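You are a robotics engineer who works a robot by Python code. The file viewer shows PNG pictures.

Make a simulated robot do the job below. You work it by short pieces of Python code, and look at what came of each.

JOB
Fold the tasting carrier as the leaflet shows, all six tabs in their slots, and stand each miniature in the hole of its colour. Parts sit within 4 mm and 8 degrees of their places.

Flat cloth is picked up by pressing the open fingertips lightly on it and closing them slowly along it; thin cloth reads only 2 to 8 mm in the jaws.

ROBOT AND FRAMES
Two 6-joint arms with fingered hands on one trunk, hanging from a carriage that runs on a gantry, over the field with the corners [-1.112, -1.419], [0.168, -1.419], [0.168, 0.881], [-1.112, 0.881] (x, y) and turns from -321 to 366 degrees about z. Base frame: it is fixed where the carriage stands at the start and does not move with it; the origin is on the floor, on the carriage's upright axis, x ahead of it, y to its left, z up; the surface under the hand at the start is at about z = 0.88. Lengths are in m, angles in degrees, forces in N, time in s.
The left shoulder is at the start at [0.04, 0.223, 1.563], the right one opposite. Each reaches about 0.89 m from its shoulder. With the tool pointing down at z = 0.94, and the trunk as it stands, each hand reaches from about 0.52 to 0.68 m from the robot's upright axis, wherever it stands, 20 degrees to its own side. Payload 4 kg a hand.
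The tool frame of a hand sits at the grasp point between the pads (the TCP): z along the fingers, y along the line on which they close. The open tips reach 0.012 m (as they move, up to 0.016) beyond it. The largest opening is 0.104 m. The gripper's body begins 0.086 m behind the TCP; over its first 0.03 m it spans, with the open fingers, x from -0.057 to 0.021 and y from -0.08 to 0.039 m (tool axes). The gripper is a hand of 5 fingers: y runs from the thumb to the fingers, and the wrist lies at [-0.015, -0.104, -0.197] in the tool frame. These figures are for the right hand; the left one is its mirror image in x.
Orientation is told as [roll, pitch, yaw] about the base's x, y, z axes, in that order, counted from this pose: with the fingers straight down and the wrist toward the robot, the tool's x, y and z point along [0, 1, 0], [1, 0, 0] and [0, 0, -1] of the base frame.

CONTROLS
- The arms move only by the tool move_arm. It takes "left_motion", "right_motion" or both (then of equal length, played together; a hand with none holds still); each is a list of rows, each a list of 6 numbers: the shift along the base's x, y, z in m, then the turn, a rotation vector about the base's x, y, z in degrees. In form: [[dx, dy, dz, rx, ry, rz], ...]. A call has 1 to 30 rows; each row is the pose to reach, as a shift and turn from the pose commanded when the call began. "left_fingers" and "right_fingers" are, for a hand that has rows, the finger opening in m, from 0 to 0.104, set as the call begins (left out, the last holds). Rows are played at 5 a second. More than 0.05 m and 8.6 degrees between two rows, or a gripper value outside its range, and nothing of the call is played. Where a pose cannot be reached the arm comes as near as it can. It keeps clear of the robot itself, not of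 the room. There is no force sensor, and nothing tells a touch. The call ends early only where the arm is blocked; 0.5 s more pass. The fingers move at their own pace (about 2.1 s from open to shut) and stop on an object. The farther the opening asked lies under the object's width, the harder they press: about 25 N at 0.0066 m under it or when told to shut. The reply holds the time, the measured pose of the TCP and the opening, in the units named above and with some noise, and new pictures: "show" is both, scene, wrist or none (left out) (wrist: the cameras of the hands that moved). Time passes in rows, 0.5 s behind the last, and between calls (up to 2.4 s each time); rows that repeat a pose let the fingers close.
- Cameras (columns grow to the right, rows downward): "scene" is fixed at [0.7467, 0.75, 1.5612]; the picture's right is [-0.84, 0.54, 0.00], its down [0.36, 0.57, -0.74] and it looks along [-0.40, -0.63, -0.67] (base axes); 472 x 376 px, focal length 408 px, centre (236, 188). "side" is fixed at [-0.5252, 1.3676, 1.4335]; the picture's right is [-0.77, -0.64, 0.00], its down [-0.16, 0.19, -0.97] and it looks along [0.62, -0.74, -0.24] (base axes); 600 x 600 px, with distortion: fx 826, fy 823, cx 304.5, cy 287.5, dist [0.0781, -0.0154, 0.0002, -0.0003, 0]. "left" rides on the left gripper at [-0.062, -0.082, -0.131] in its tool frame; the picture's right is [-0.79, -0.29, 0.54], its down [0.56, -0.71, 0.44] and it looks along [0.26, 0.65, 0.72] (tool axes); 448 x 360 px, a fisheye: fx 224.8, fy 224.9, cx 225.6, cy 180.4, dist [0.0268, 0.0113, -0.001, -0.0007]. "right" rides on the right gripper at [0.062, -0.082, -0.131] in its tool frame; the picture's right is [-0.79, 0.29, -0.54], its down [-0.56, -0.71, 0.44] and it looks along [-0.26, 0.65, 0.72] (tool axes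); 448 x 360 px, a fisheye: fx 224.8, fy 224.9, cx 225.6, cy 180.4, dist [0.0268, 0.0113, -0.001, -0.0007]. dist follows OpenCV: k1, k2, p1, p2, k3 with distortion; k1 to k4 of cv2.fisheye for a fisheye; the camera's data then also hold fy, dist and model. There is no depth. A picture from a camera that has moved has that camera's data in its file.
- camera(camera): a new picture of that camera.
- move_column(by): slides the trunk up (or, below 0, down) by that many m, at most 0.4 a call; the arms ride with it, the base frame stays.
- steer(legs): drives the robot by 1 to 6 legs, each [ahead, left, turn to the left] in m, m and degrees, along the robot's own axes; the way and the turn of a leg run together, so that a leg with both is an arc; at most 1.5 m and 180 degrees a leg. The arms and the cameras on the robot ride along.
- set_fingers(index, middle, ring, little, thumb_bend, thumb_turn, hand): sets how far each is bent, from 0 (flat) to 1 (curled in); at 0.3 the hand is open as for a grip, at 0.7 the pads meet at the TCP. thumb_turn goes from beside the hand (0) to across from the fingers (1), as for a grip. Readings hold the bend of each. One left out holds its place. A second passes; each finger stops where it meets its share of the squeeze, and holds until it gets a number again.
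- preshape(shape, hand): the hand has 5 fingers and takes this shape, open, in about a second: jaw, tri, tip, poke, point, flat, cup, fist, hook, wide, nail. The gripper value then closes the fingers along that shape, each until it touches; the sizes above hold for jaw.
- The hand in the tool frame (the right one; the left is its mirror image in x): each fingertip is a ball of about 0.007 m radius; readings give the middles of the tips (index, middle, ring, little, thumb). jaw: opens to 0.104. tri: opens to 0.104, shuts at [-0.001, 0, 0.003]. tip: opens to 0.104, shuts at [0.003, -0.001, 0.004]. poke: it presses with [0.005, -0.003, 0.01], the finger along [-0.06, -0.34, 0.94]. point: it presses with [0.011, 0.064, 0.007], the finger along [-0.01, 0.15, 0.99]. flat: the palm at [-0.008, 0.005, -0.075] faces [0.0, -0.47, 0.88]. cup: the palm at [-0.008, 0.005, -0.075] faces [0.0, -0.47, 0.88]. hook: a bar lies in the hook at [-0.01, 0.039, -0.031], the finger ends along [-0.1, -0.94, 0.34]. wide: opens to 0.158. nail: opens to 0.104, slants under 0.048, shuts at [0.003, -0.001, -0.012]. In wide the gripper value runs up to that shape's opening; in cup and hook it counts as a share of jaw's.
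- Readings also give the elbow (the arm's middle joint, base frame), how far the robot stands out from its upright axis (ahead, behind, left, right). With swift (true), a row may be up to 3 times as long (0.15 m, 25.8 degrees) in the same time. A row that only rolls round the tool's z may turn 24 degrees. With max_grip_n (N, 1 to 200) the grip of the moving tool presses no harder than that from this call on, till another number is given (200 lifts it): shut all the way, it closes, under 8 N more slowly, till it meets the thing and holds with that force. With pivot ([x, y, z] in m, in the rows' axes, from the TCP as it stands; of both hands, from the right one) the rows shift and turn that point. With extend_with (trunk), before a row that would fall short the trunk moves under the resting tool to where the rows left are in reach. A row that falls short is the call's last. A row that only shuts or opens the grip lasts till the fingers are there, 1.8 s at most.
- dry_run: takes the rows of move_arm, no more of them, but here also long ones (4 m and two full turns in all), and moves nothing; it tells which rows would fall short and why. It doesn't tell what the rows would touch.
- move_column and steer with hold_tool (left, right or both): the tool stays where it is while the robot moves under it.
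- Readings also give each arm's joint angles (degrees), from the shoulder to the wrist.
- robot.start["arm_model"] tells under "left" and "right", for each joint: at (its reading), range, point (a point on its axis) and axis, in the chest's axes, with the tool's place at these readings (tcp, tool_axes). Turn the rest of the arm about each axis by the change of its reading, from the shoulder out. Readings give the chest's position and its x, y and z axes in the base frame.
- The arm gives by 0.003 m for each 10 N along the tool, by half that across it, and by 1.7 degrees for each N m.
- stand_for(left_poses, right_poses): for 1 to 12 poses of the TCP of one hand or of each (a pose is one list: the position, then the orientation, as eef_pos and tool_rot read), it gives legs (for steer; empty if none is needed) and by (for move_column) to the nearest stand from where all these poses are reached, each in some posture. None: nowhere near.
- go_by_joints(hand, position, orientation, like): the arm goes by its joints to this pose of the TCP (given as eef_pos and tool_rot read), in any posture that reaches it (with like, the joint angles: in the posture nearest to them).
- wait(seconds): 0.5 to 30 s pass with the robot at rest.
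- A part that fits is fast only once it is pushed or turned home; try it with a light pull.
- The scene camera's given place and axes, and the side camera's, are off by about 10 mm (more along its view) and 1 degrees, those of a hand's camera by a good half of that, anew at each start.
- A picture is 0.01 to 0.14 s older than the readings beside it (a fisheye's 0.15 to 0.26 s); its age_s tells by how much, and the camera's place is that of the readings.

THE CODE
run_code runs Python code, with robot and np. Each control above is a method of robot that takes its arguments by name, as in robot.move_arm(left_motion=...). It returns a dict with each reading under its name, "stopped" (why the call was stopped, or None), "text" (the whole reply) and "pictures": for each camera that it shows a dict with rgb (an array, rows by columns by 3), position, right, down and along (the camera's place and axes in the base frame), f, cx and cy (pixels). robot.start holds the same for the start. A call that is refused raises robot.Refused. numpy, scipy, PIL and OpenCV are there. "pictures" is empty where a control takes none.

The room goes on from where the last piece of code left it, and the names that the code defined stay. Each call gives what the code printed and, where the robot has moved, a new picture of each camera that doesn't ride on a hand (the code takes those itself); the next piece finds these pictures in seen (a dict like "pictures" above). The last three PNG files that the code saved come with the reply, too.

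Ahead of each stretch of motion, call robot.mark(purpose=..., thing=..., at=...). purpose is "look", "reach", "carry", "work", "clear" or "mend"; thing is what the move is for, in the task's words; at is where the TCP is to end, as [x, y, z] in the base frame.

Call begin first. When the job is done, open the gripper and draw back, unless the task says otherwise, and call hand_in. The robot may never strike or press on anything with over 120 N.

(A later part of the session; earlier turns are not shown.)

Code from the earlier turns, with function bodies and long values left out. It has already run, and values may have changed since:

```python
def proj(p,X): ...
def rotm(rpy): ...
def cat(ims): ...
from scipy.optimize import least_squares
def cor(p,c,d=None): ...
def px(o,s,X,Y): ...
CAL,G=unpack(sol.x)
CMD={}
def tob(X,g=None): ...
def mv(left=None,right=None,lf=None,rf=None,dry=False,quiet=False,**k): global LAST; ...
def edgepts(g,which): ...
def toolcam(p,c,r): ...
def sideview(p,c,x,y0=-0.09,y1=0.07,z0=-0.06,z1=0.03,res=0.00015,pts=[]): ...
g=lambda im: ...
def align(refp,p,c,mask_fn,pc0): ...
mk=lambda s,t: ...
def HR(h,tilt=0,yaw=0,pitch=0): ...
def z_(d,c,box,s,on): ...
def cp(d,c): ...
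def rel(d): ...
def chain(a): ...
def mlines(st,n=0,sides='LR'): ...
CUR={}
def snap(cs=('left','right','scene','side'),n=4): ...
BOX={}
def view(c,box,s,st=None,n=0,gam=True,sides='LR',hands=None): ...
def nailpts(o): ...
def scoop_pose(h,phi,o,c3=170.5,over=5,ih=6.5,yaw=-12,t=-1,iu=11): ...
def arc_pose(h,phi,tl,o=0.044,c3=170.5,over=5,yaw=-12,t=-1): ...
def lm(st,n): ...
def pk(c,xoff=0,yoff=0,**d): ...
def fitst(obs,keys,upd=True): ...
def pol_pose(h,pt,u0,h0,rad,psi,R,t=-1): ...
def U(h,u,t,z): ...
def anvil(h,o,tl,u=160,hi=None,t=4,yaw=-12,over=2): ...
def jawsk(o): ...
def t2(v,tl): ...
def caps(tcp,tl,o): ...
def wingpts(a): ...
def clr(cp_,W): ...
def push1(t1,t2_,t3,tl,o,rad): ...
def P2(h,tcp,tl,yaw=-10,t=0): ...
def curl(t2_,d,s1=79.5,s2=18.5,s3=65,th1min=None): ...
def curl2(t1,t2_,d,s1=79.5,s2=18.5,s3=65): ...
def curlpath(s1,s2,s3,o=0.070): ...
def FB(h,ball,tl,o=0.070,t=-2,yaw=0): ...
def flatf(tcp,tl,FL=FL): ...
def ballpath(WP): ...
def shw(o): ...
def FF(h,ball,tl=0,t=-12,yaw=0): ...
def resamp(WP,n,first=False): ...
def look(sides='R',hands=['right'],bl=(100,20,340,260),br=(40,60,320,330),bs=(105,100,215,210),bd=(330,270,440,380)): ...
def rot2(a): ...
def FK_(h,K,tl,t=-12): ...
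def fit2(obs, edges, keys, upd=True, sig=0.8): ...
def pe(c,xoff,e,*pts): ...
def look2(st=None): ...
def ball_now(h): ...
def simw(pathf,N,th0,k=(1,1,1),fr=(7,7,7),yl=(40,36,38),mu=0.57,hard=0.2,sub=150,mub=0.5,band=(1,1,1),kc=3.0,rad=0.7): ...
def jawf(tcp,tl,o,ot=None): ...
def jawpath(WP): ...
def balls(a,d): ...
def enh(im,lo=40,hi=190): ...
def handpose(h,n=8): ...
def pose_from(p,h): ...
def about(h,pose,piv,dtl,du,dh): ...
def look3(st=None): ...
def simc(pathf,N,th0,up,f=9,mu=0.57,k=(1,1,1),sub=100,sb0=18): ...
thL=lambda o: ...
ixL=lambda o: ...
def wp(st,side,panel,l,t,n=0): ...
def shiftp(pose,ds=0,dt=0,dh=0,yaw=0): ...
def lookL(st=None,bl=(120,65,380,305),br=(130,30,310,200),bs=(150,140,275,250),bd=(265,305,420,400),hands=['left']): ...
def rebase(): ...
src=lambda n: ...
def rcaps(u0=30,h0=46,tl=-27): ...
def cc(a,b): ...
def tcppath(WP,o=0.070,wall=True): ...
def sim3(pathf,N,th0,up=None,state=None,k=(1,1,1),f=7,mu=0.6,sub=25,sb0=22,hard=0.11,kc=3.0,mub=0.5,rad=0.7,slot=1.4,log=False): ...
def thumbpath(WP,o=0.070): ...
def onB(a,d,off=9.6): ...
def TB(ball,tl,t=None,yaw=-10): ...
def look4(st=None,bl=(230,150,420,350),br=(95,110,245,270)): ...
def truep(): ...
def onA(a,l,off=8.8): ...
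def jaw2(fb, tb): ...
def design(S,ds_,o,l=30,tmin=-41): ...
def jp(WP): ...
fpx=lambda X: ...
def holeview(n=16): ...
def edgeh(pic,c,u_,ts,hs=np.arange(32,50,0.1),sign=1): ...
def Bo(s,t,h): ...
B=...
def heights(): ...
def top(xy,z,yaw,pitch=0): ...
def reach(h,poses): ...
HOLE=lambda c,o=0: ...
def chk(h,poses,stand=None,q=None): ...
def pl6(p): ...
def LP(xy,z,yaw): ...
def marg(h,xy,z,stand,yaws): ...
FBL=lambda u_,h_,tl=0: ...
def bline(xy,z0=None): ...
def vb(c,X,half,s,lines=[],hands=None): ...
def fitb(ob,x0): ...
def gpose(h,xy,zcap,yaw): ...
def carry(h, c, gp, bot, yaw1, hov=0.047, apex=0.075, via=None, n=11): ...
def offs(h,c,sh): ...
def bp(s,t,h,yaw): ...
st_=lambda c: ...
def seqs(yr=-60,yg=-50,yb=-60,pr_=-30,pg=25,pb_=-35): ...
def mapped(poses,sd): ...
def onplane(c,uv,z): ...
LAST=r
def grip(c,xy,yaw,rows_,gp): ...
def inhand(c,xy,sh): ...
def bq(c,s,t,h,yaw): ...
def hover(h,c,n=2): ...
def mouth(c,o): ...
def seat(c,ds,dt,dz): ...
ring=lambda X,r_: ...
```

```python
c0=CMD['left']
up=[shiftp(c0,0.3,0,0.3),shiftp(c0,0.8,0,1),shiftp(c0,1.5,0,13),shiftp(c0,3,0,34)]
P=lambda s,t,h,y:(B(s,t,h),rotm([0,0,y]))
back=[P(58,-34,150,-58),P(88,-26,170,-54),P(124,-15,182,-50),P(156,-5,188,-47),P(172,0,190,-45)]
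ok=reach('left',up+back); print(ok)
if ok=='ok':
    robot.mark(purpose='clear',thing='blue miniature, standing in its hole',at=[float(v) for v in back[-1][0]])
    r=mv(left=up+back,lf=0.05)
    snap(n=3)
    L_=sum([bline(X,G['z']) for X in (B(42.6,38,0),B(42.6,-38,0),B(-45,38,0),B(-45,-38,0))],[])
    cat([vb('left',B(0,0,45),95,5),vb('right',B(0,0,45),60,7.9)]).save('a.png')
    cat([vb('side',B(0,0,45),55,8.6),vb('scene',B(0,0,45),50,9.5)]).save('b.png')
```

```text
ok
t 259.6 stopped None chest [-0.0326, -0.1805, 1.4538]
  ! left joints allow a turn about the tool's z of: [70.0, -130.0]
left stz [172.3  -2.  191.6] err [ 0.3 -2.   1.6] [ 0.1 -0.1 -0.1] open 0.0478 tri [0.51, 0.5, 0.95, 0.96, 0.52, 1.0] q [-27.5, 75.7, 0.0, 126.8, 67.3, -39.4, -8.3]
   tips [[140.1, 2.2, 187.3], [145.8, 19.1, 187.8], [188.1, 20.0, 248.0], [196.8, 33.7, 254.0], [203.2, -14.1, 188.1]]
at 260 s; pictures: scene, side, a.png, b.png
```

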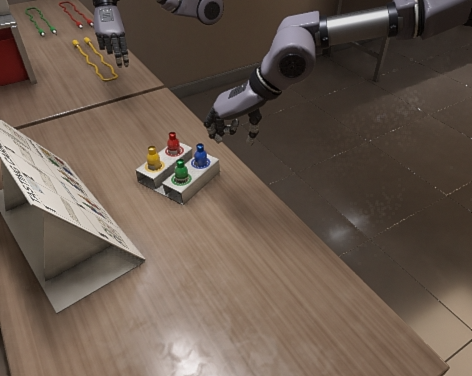

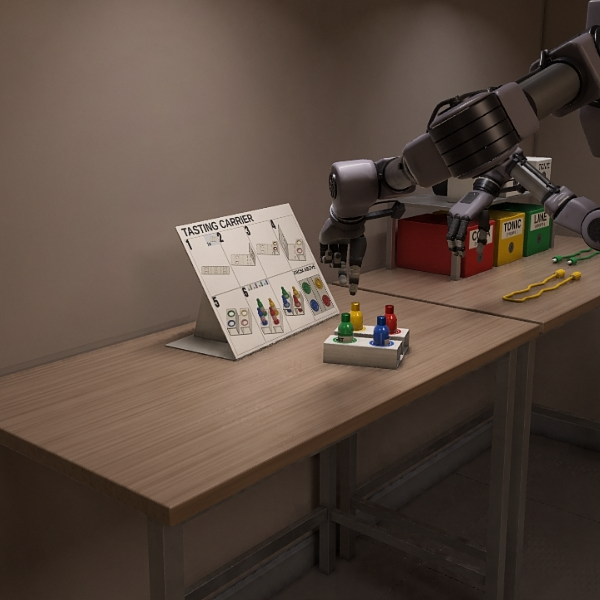

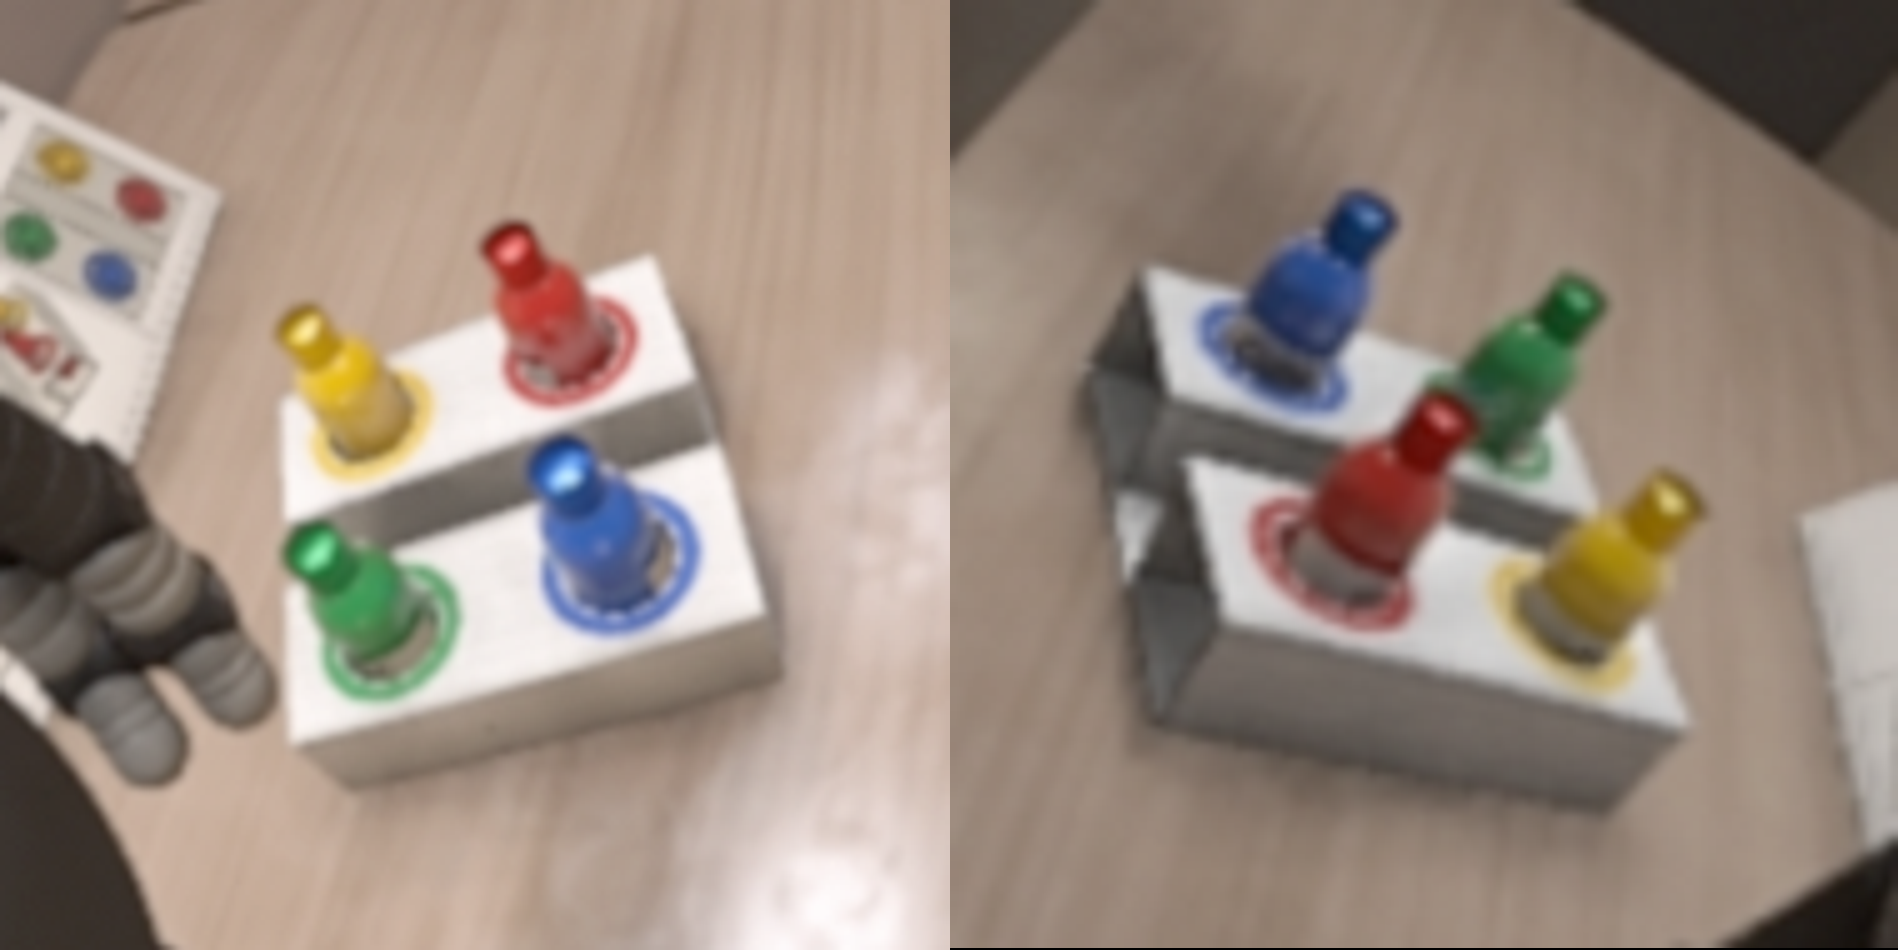

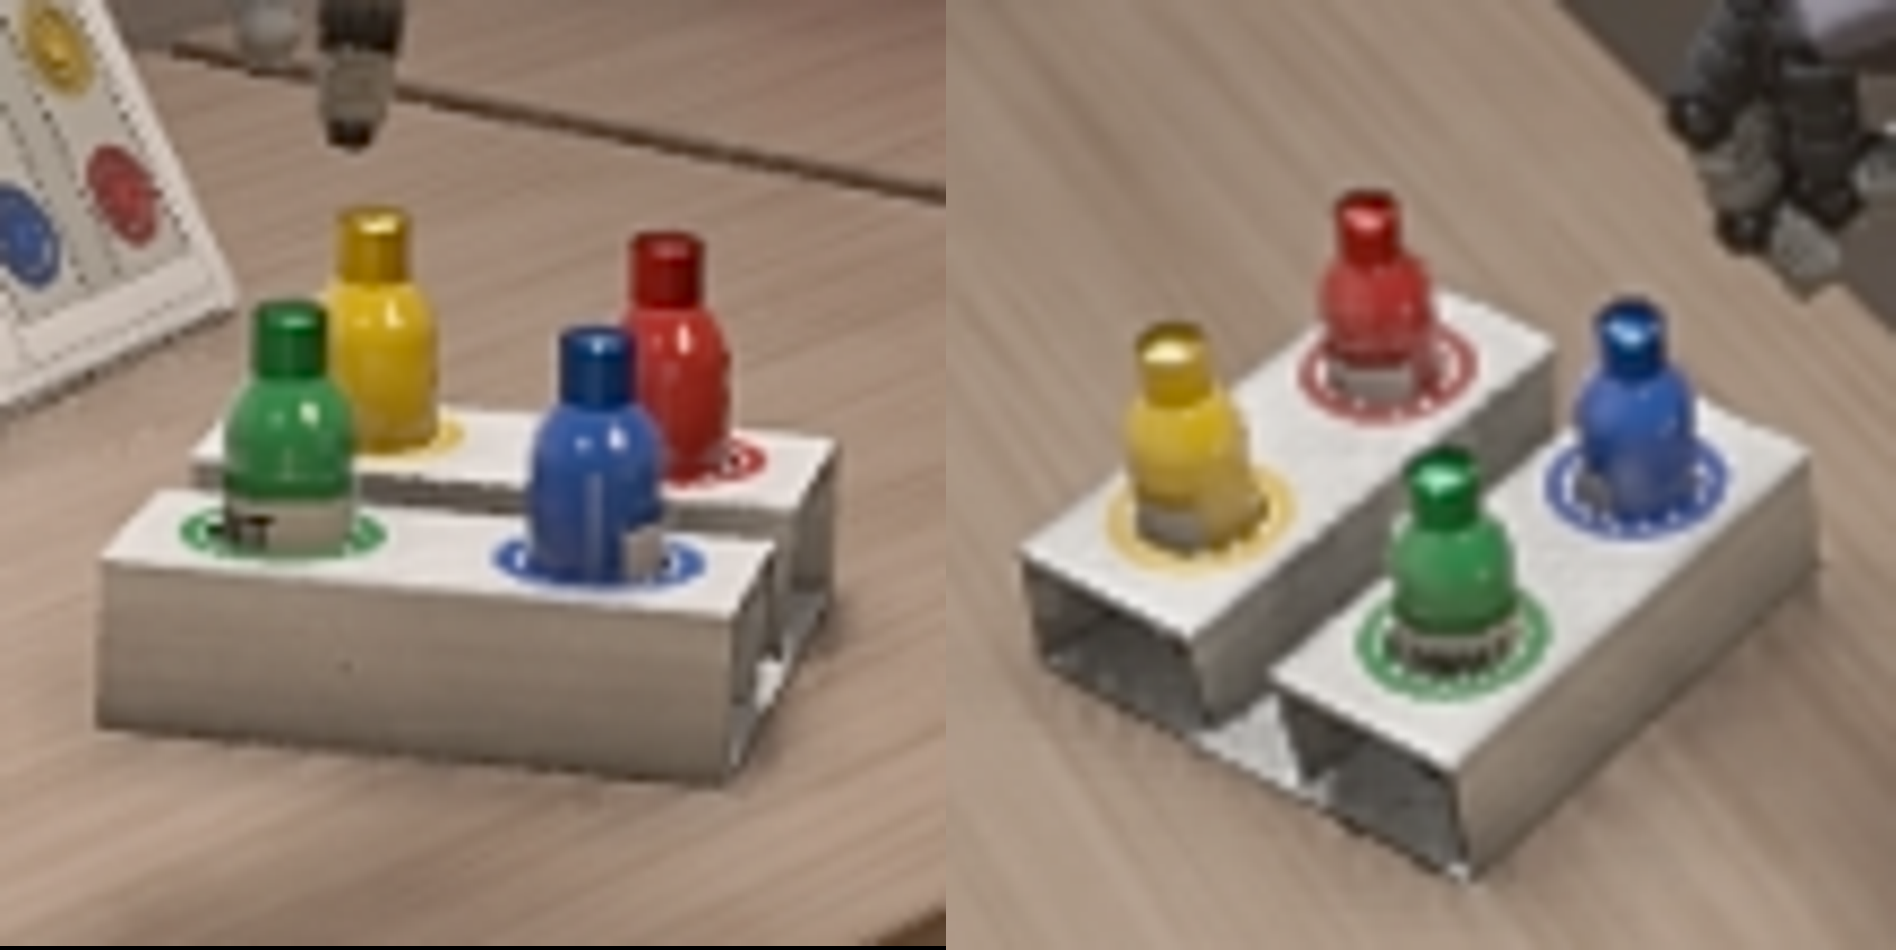

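```python
an=np.linspace(0,2*np.pi,25)
ring=lambda X,r_:X+np.c_[r_*np.cos(an),r_*np.sin(an),0*an]
L_=[]
for c in ('green','blue','yellow','red'):
    L_+=[ring(HOLE(c)+[0,0,0.095],0.009),ring(HOLE(c)+[0,0,0.04],0.0242)]
vb('left',B(0,0,45),68,14,L_).save('a.png')
vb('right',B(0,0,45),45,20,L_).save('b.png')
cat([vb('side',B(0,0,45),48,10,L_),vb('scene',B(0,0,45),48,10,L_)]).save('c.png')
print(BOX)
```

```text
{'side': ((np.int64(319), np.int64(285), np.int64(415), np.int64(381)), 10), 'scene': ((np.int64(130), np.int64(114), np.int64(226), np.int64(210)), 10), 'left': ((np.int64(208), np.int64(82), np.int64(344), np.int64(218)), 14), 'right': ((np.int64(168), np.int64(36), np.int64(258), np.int64(126)), 20)}
at 260 s; pictures: a.png, b.png, c.png
```

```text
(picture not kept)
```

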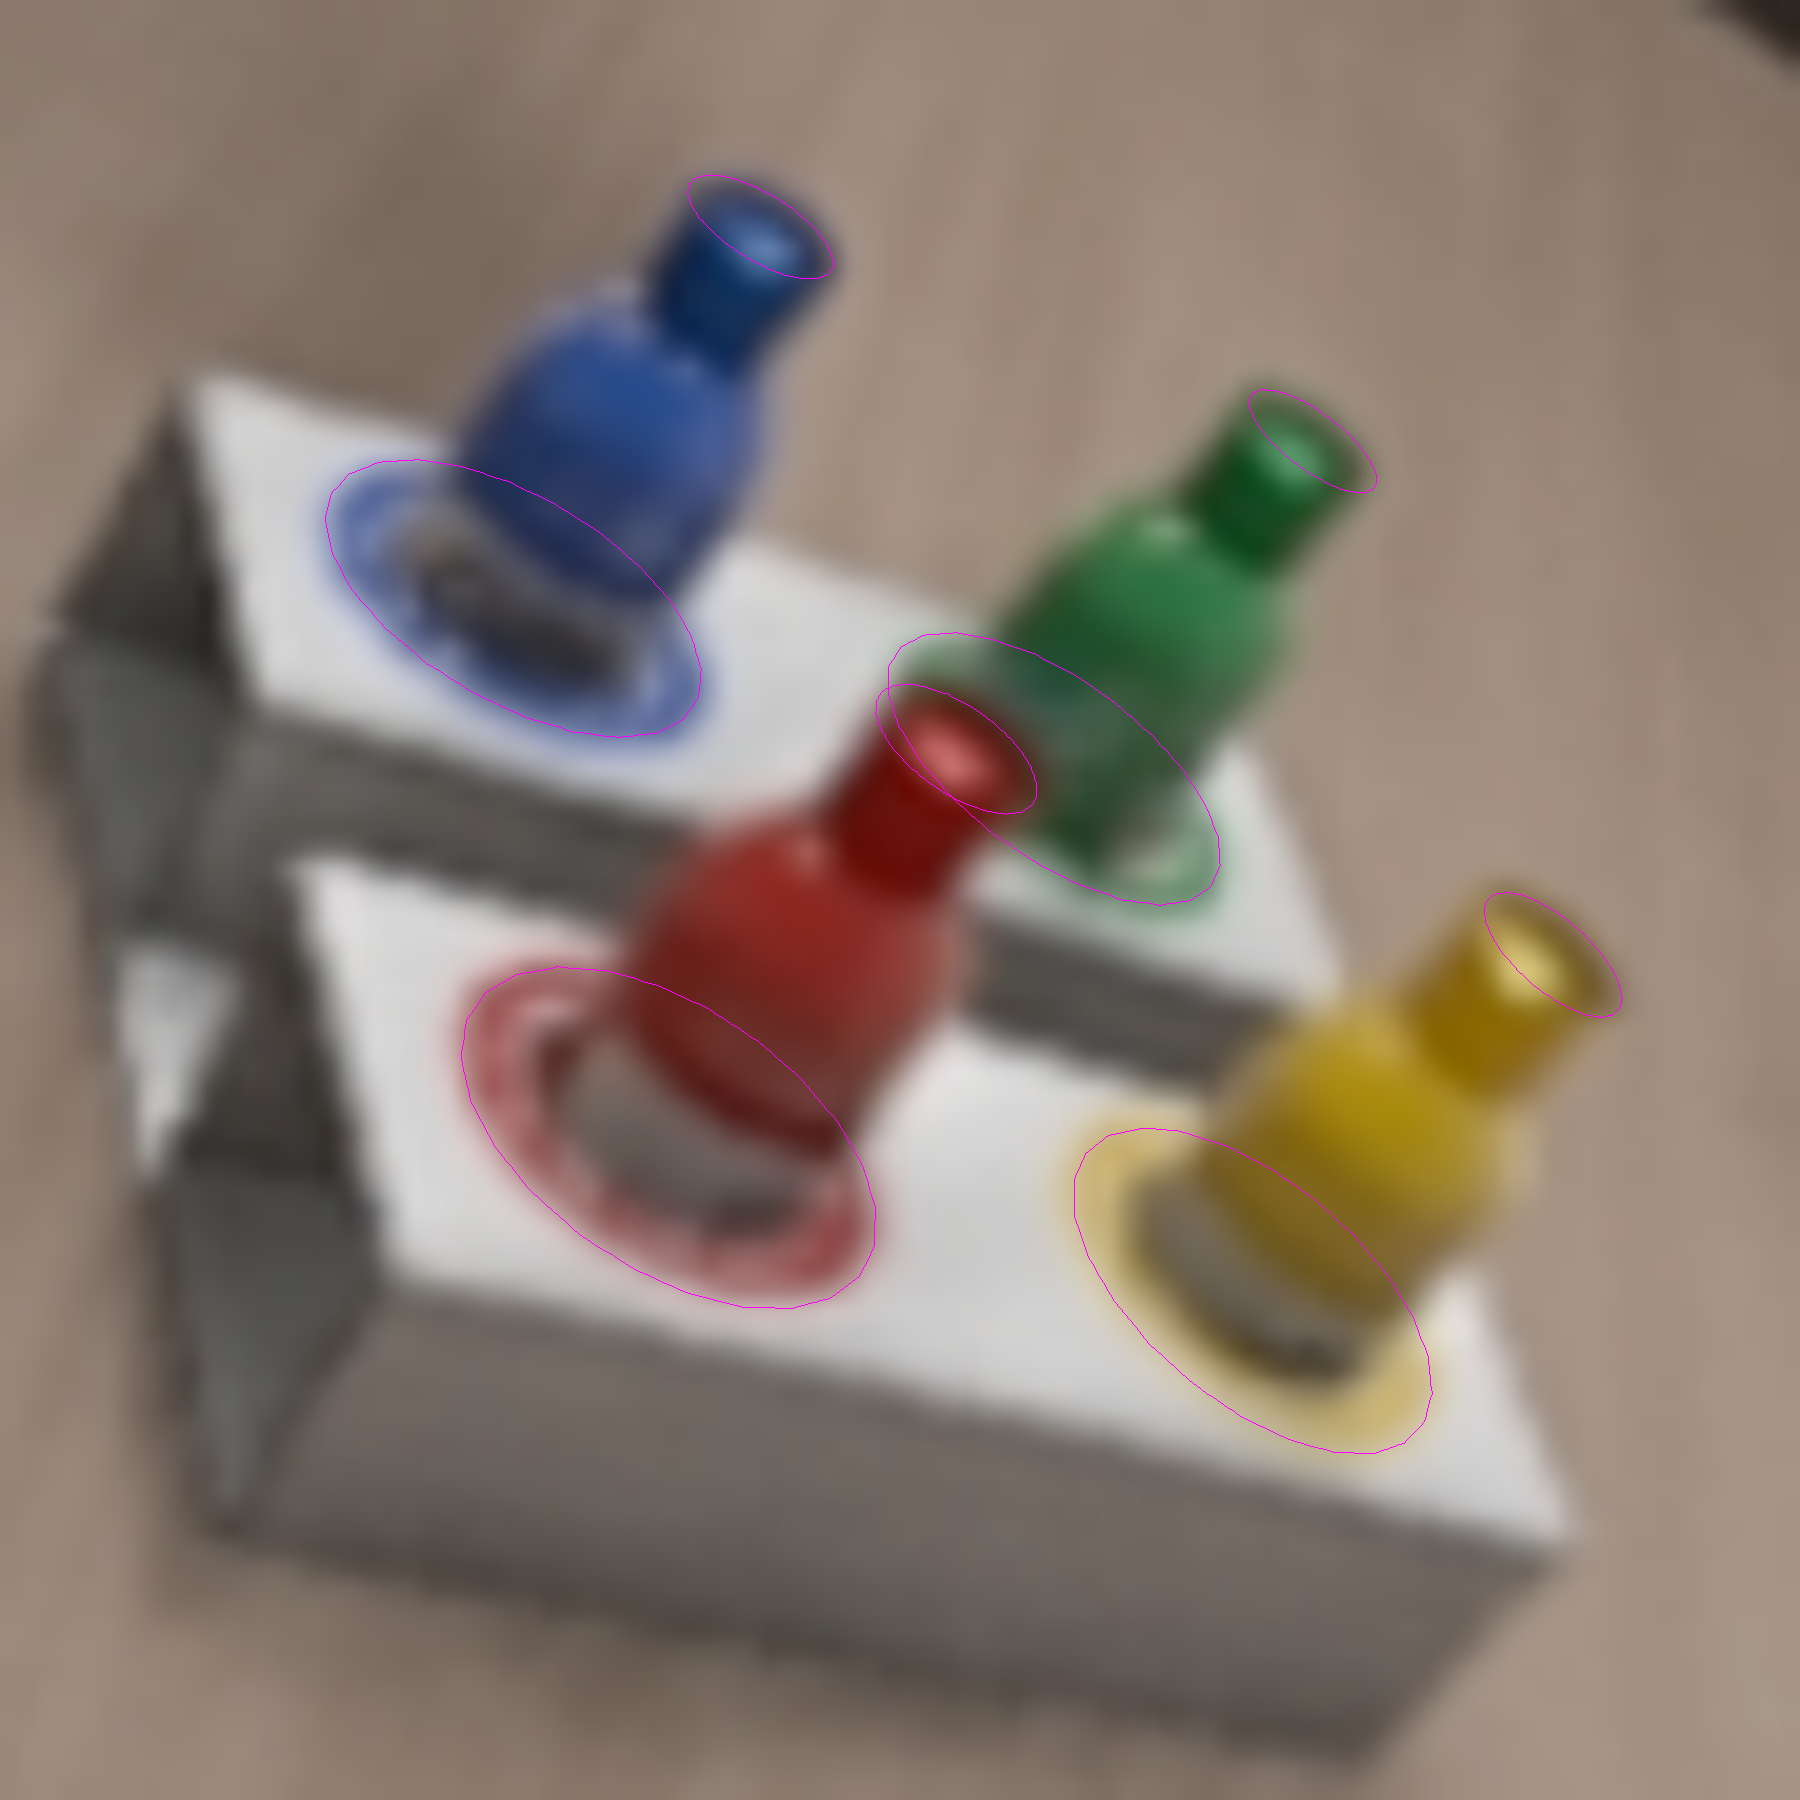

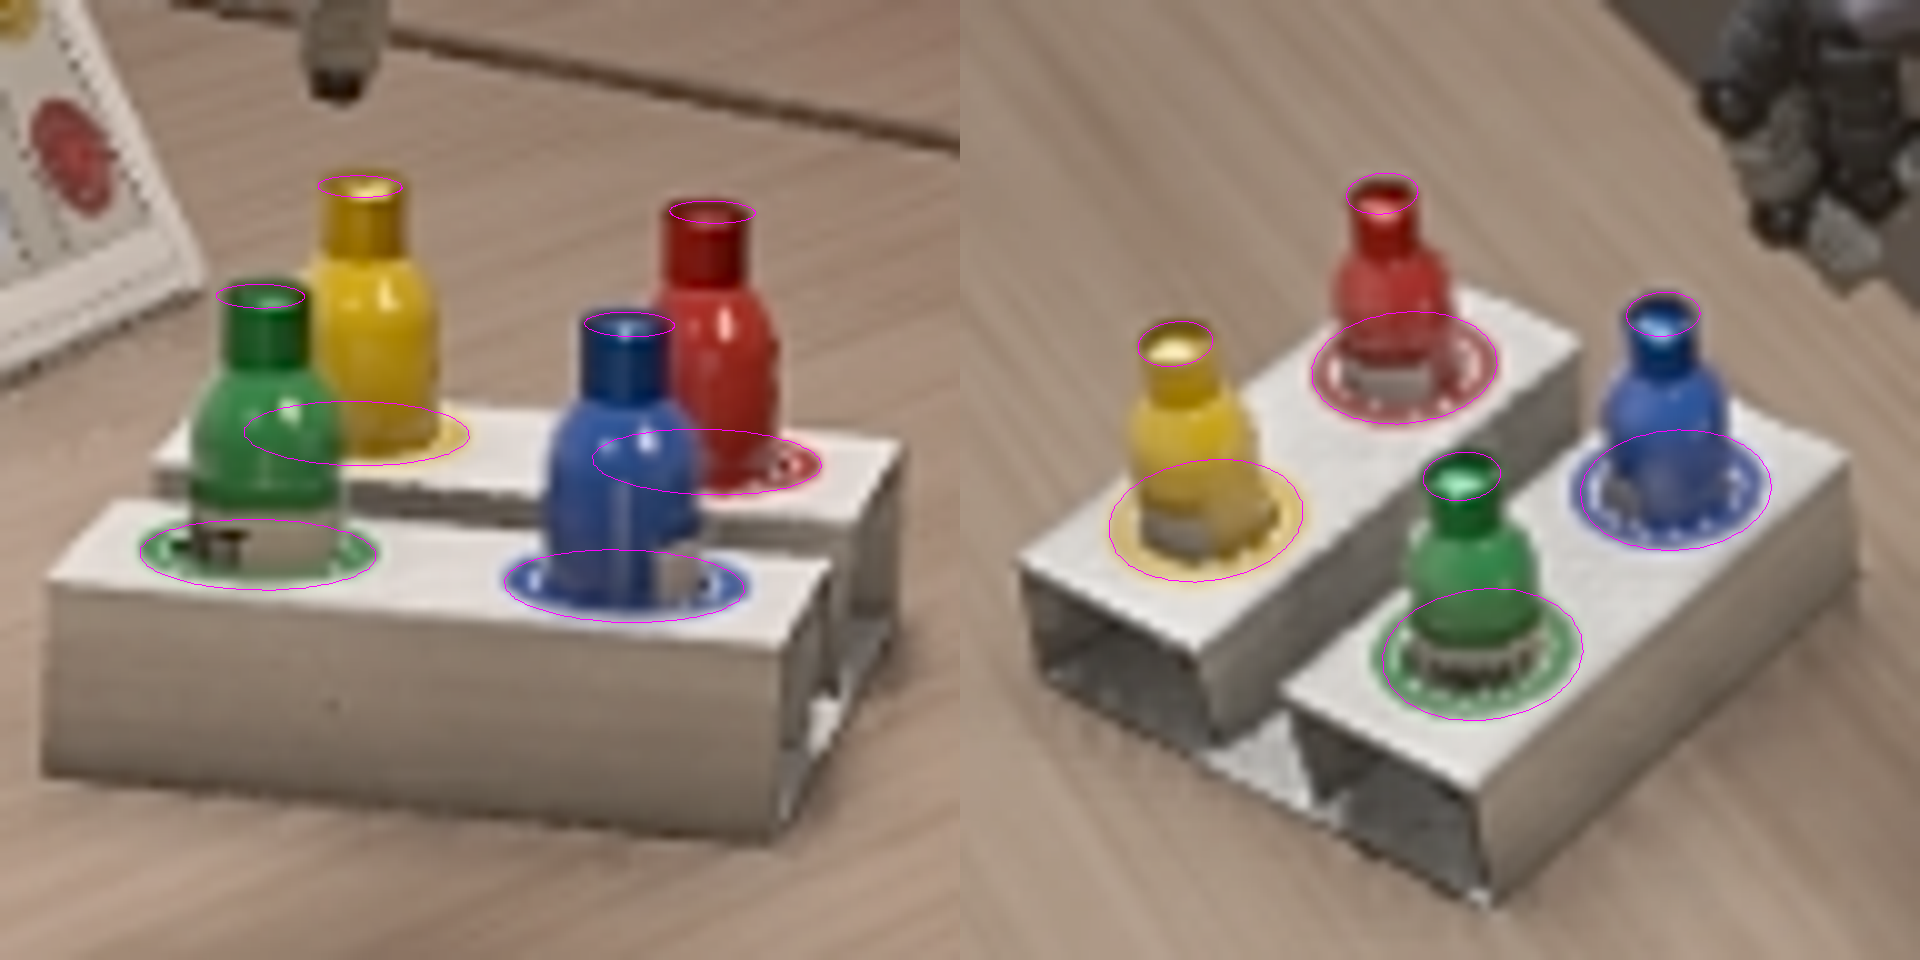

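```python
pk_={'green':{'left':(487,1160),'right':(1308,440),'side':(268,292),'scene':(1461-960,477)},
     'blue':{'left':(1191,918),'right':(762,230),'side':(626,323),'scene':(1660-960,316)},
     'yellow':{'left':(458,530),'right':(1548,950),'side':(364,183),'scene':(1176-960,343)},
     'red':{'left':(1042,297),'right':(961,745),'side':(705,212),'scene':(1384-960,197)}}
for c,ob in pk_.items():
    f=lambda x:np.concatenate([proj(cor(CUR[k],k),B(*x))-px(BOX[k][0][:2],BOX[k][1],*v) for k,v in ob.items()])
    s=least_squares(f,tob(HOLE(c))*1000+[0,0,95]); print(c,np.round(s.x,1),'off',np.round(s.x-tob(HOLE(c))*1000-[0,0,95],1),'rms px',np.round(np.sqrt(np.mean(s.fun**2)),2))
heights()
a=robot.start['pictures']
from PIL import Image
im=np.hstack([a['side']['rgb'][150:450,130:600],CUR['side']['rgb'][150:450,130:600].astype(np.uint8)])
Image.fromarray(im).resize((1880,600),Image.LANCZOS).save('a.png')
im=np.hstack([a['scene']['rgb'],CUR['scene']['rgb'].astype(np.uint8)])
Image.fromarray(im).resize((1888,752),Image.LANCZOS).save('b.png')
print({k:LAST[k] for k in LAST if 'open' in k or 'grip' in k})
```

```text
green [44.5 36.9 94.9] off [-0.5 -1.1 -0.1] rms px 0.26
blue [ 44.9 -37.2  94.9] off [-0.1  0.8 -0.1] rms px 0.12
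yellow [-44.9  37.1  95.1] off [ 0.1 -0.9  0.1] rms px 0.2
red [-43.2 -36.6  94.8] off [ 1.8  1.4 -0.2] rms px 0.17
L inner 39.55 R inner 38.67 L outer 40.1 R outer 38.89
{'left_opening': 0.0478, 'right_opening': 0.0498}
at 260 s; pictures: a.png, b.png
```

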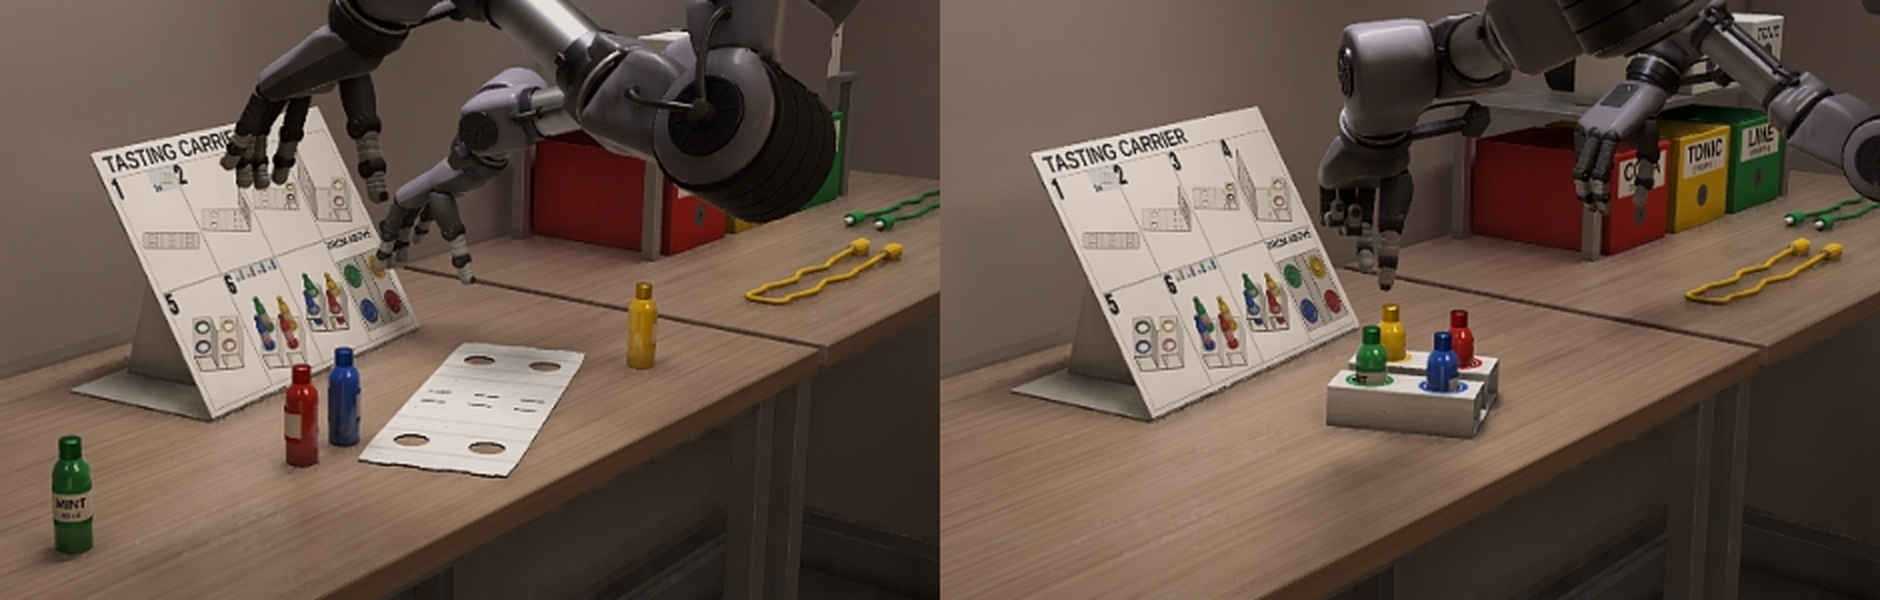

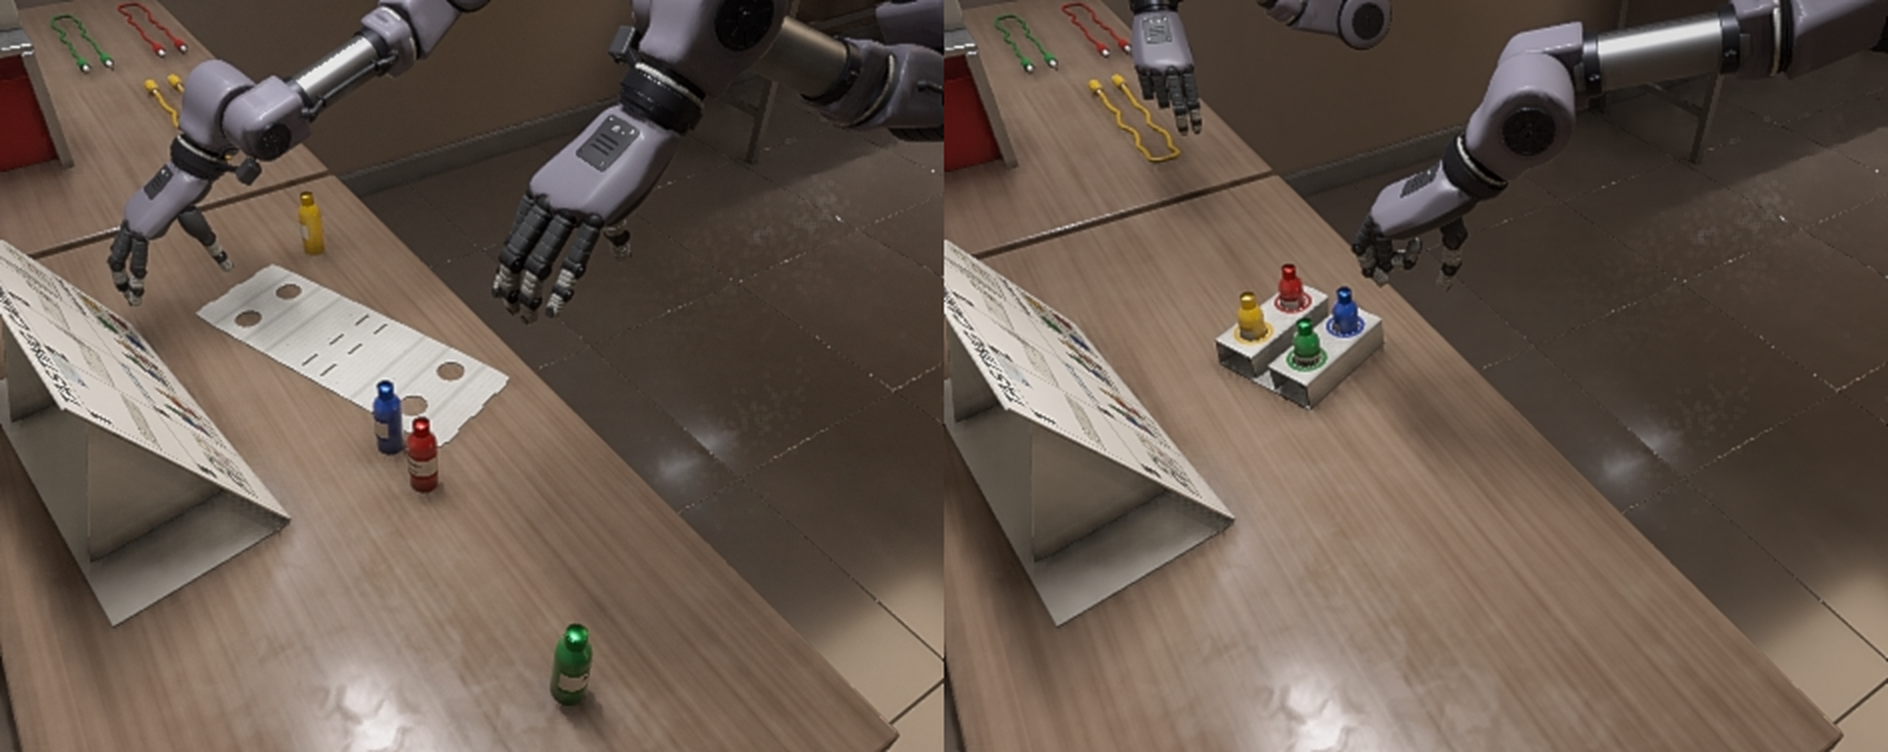

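Request:
hand_in()

```text
Handed in.
```

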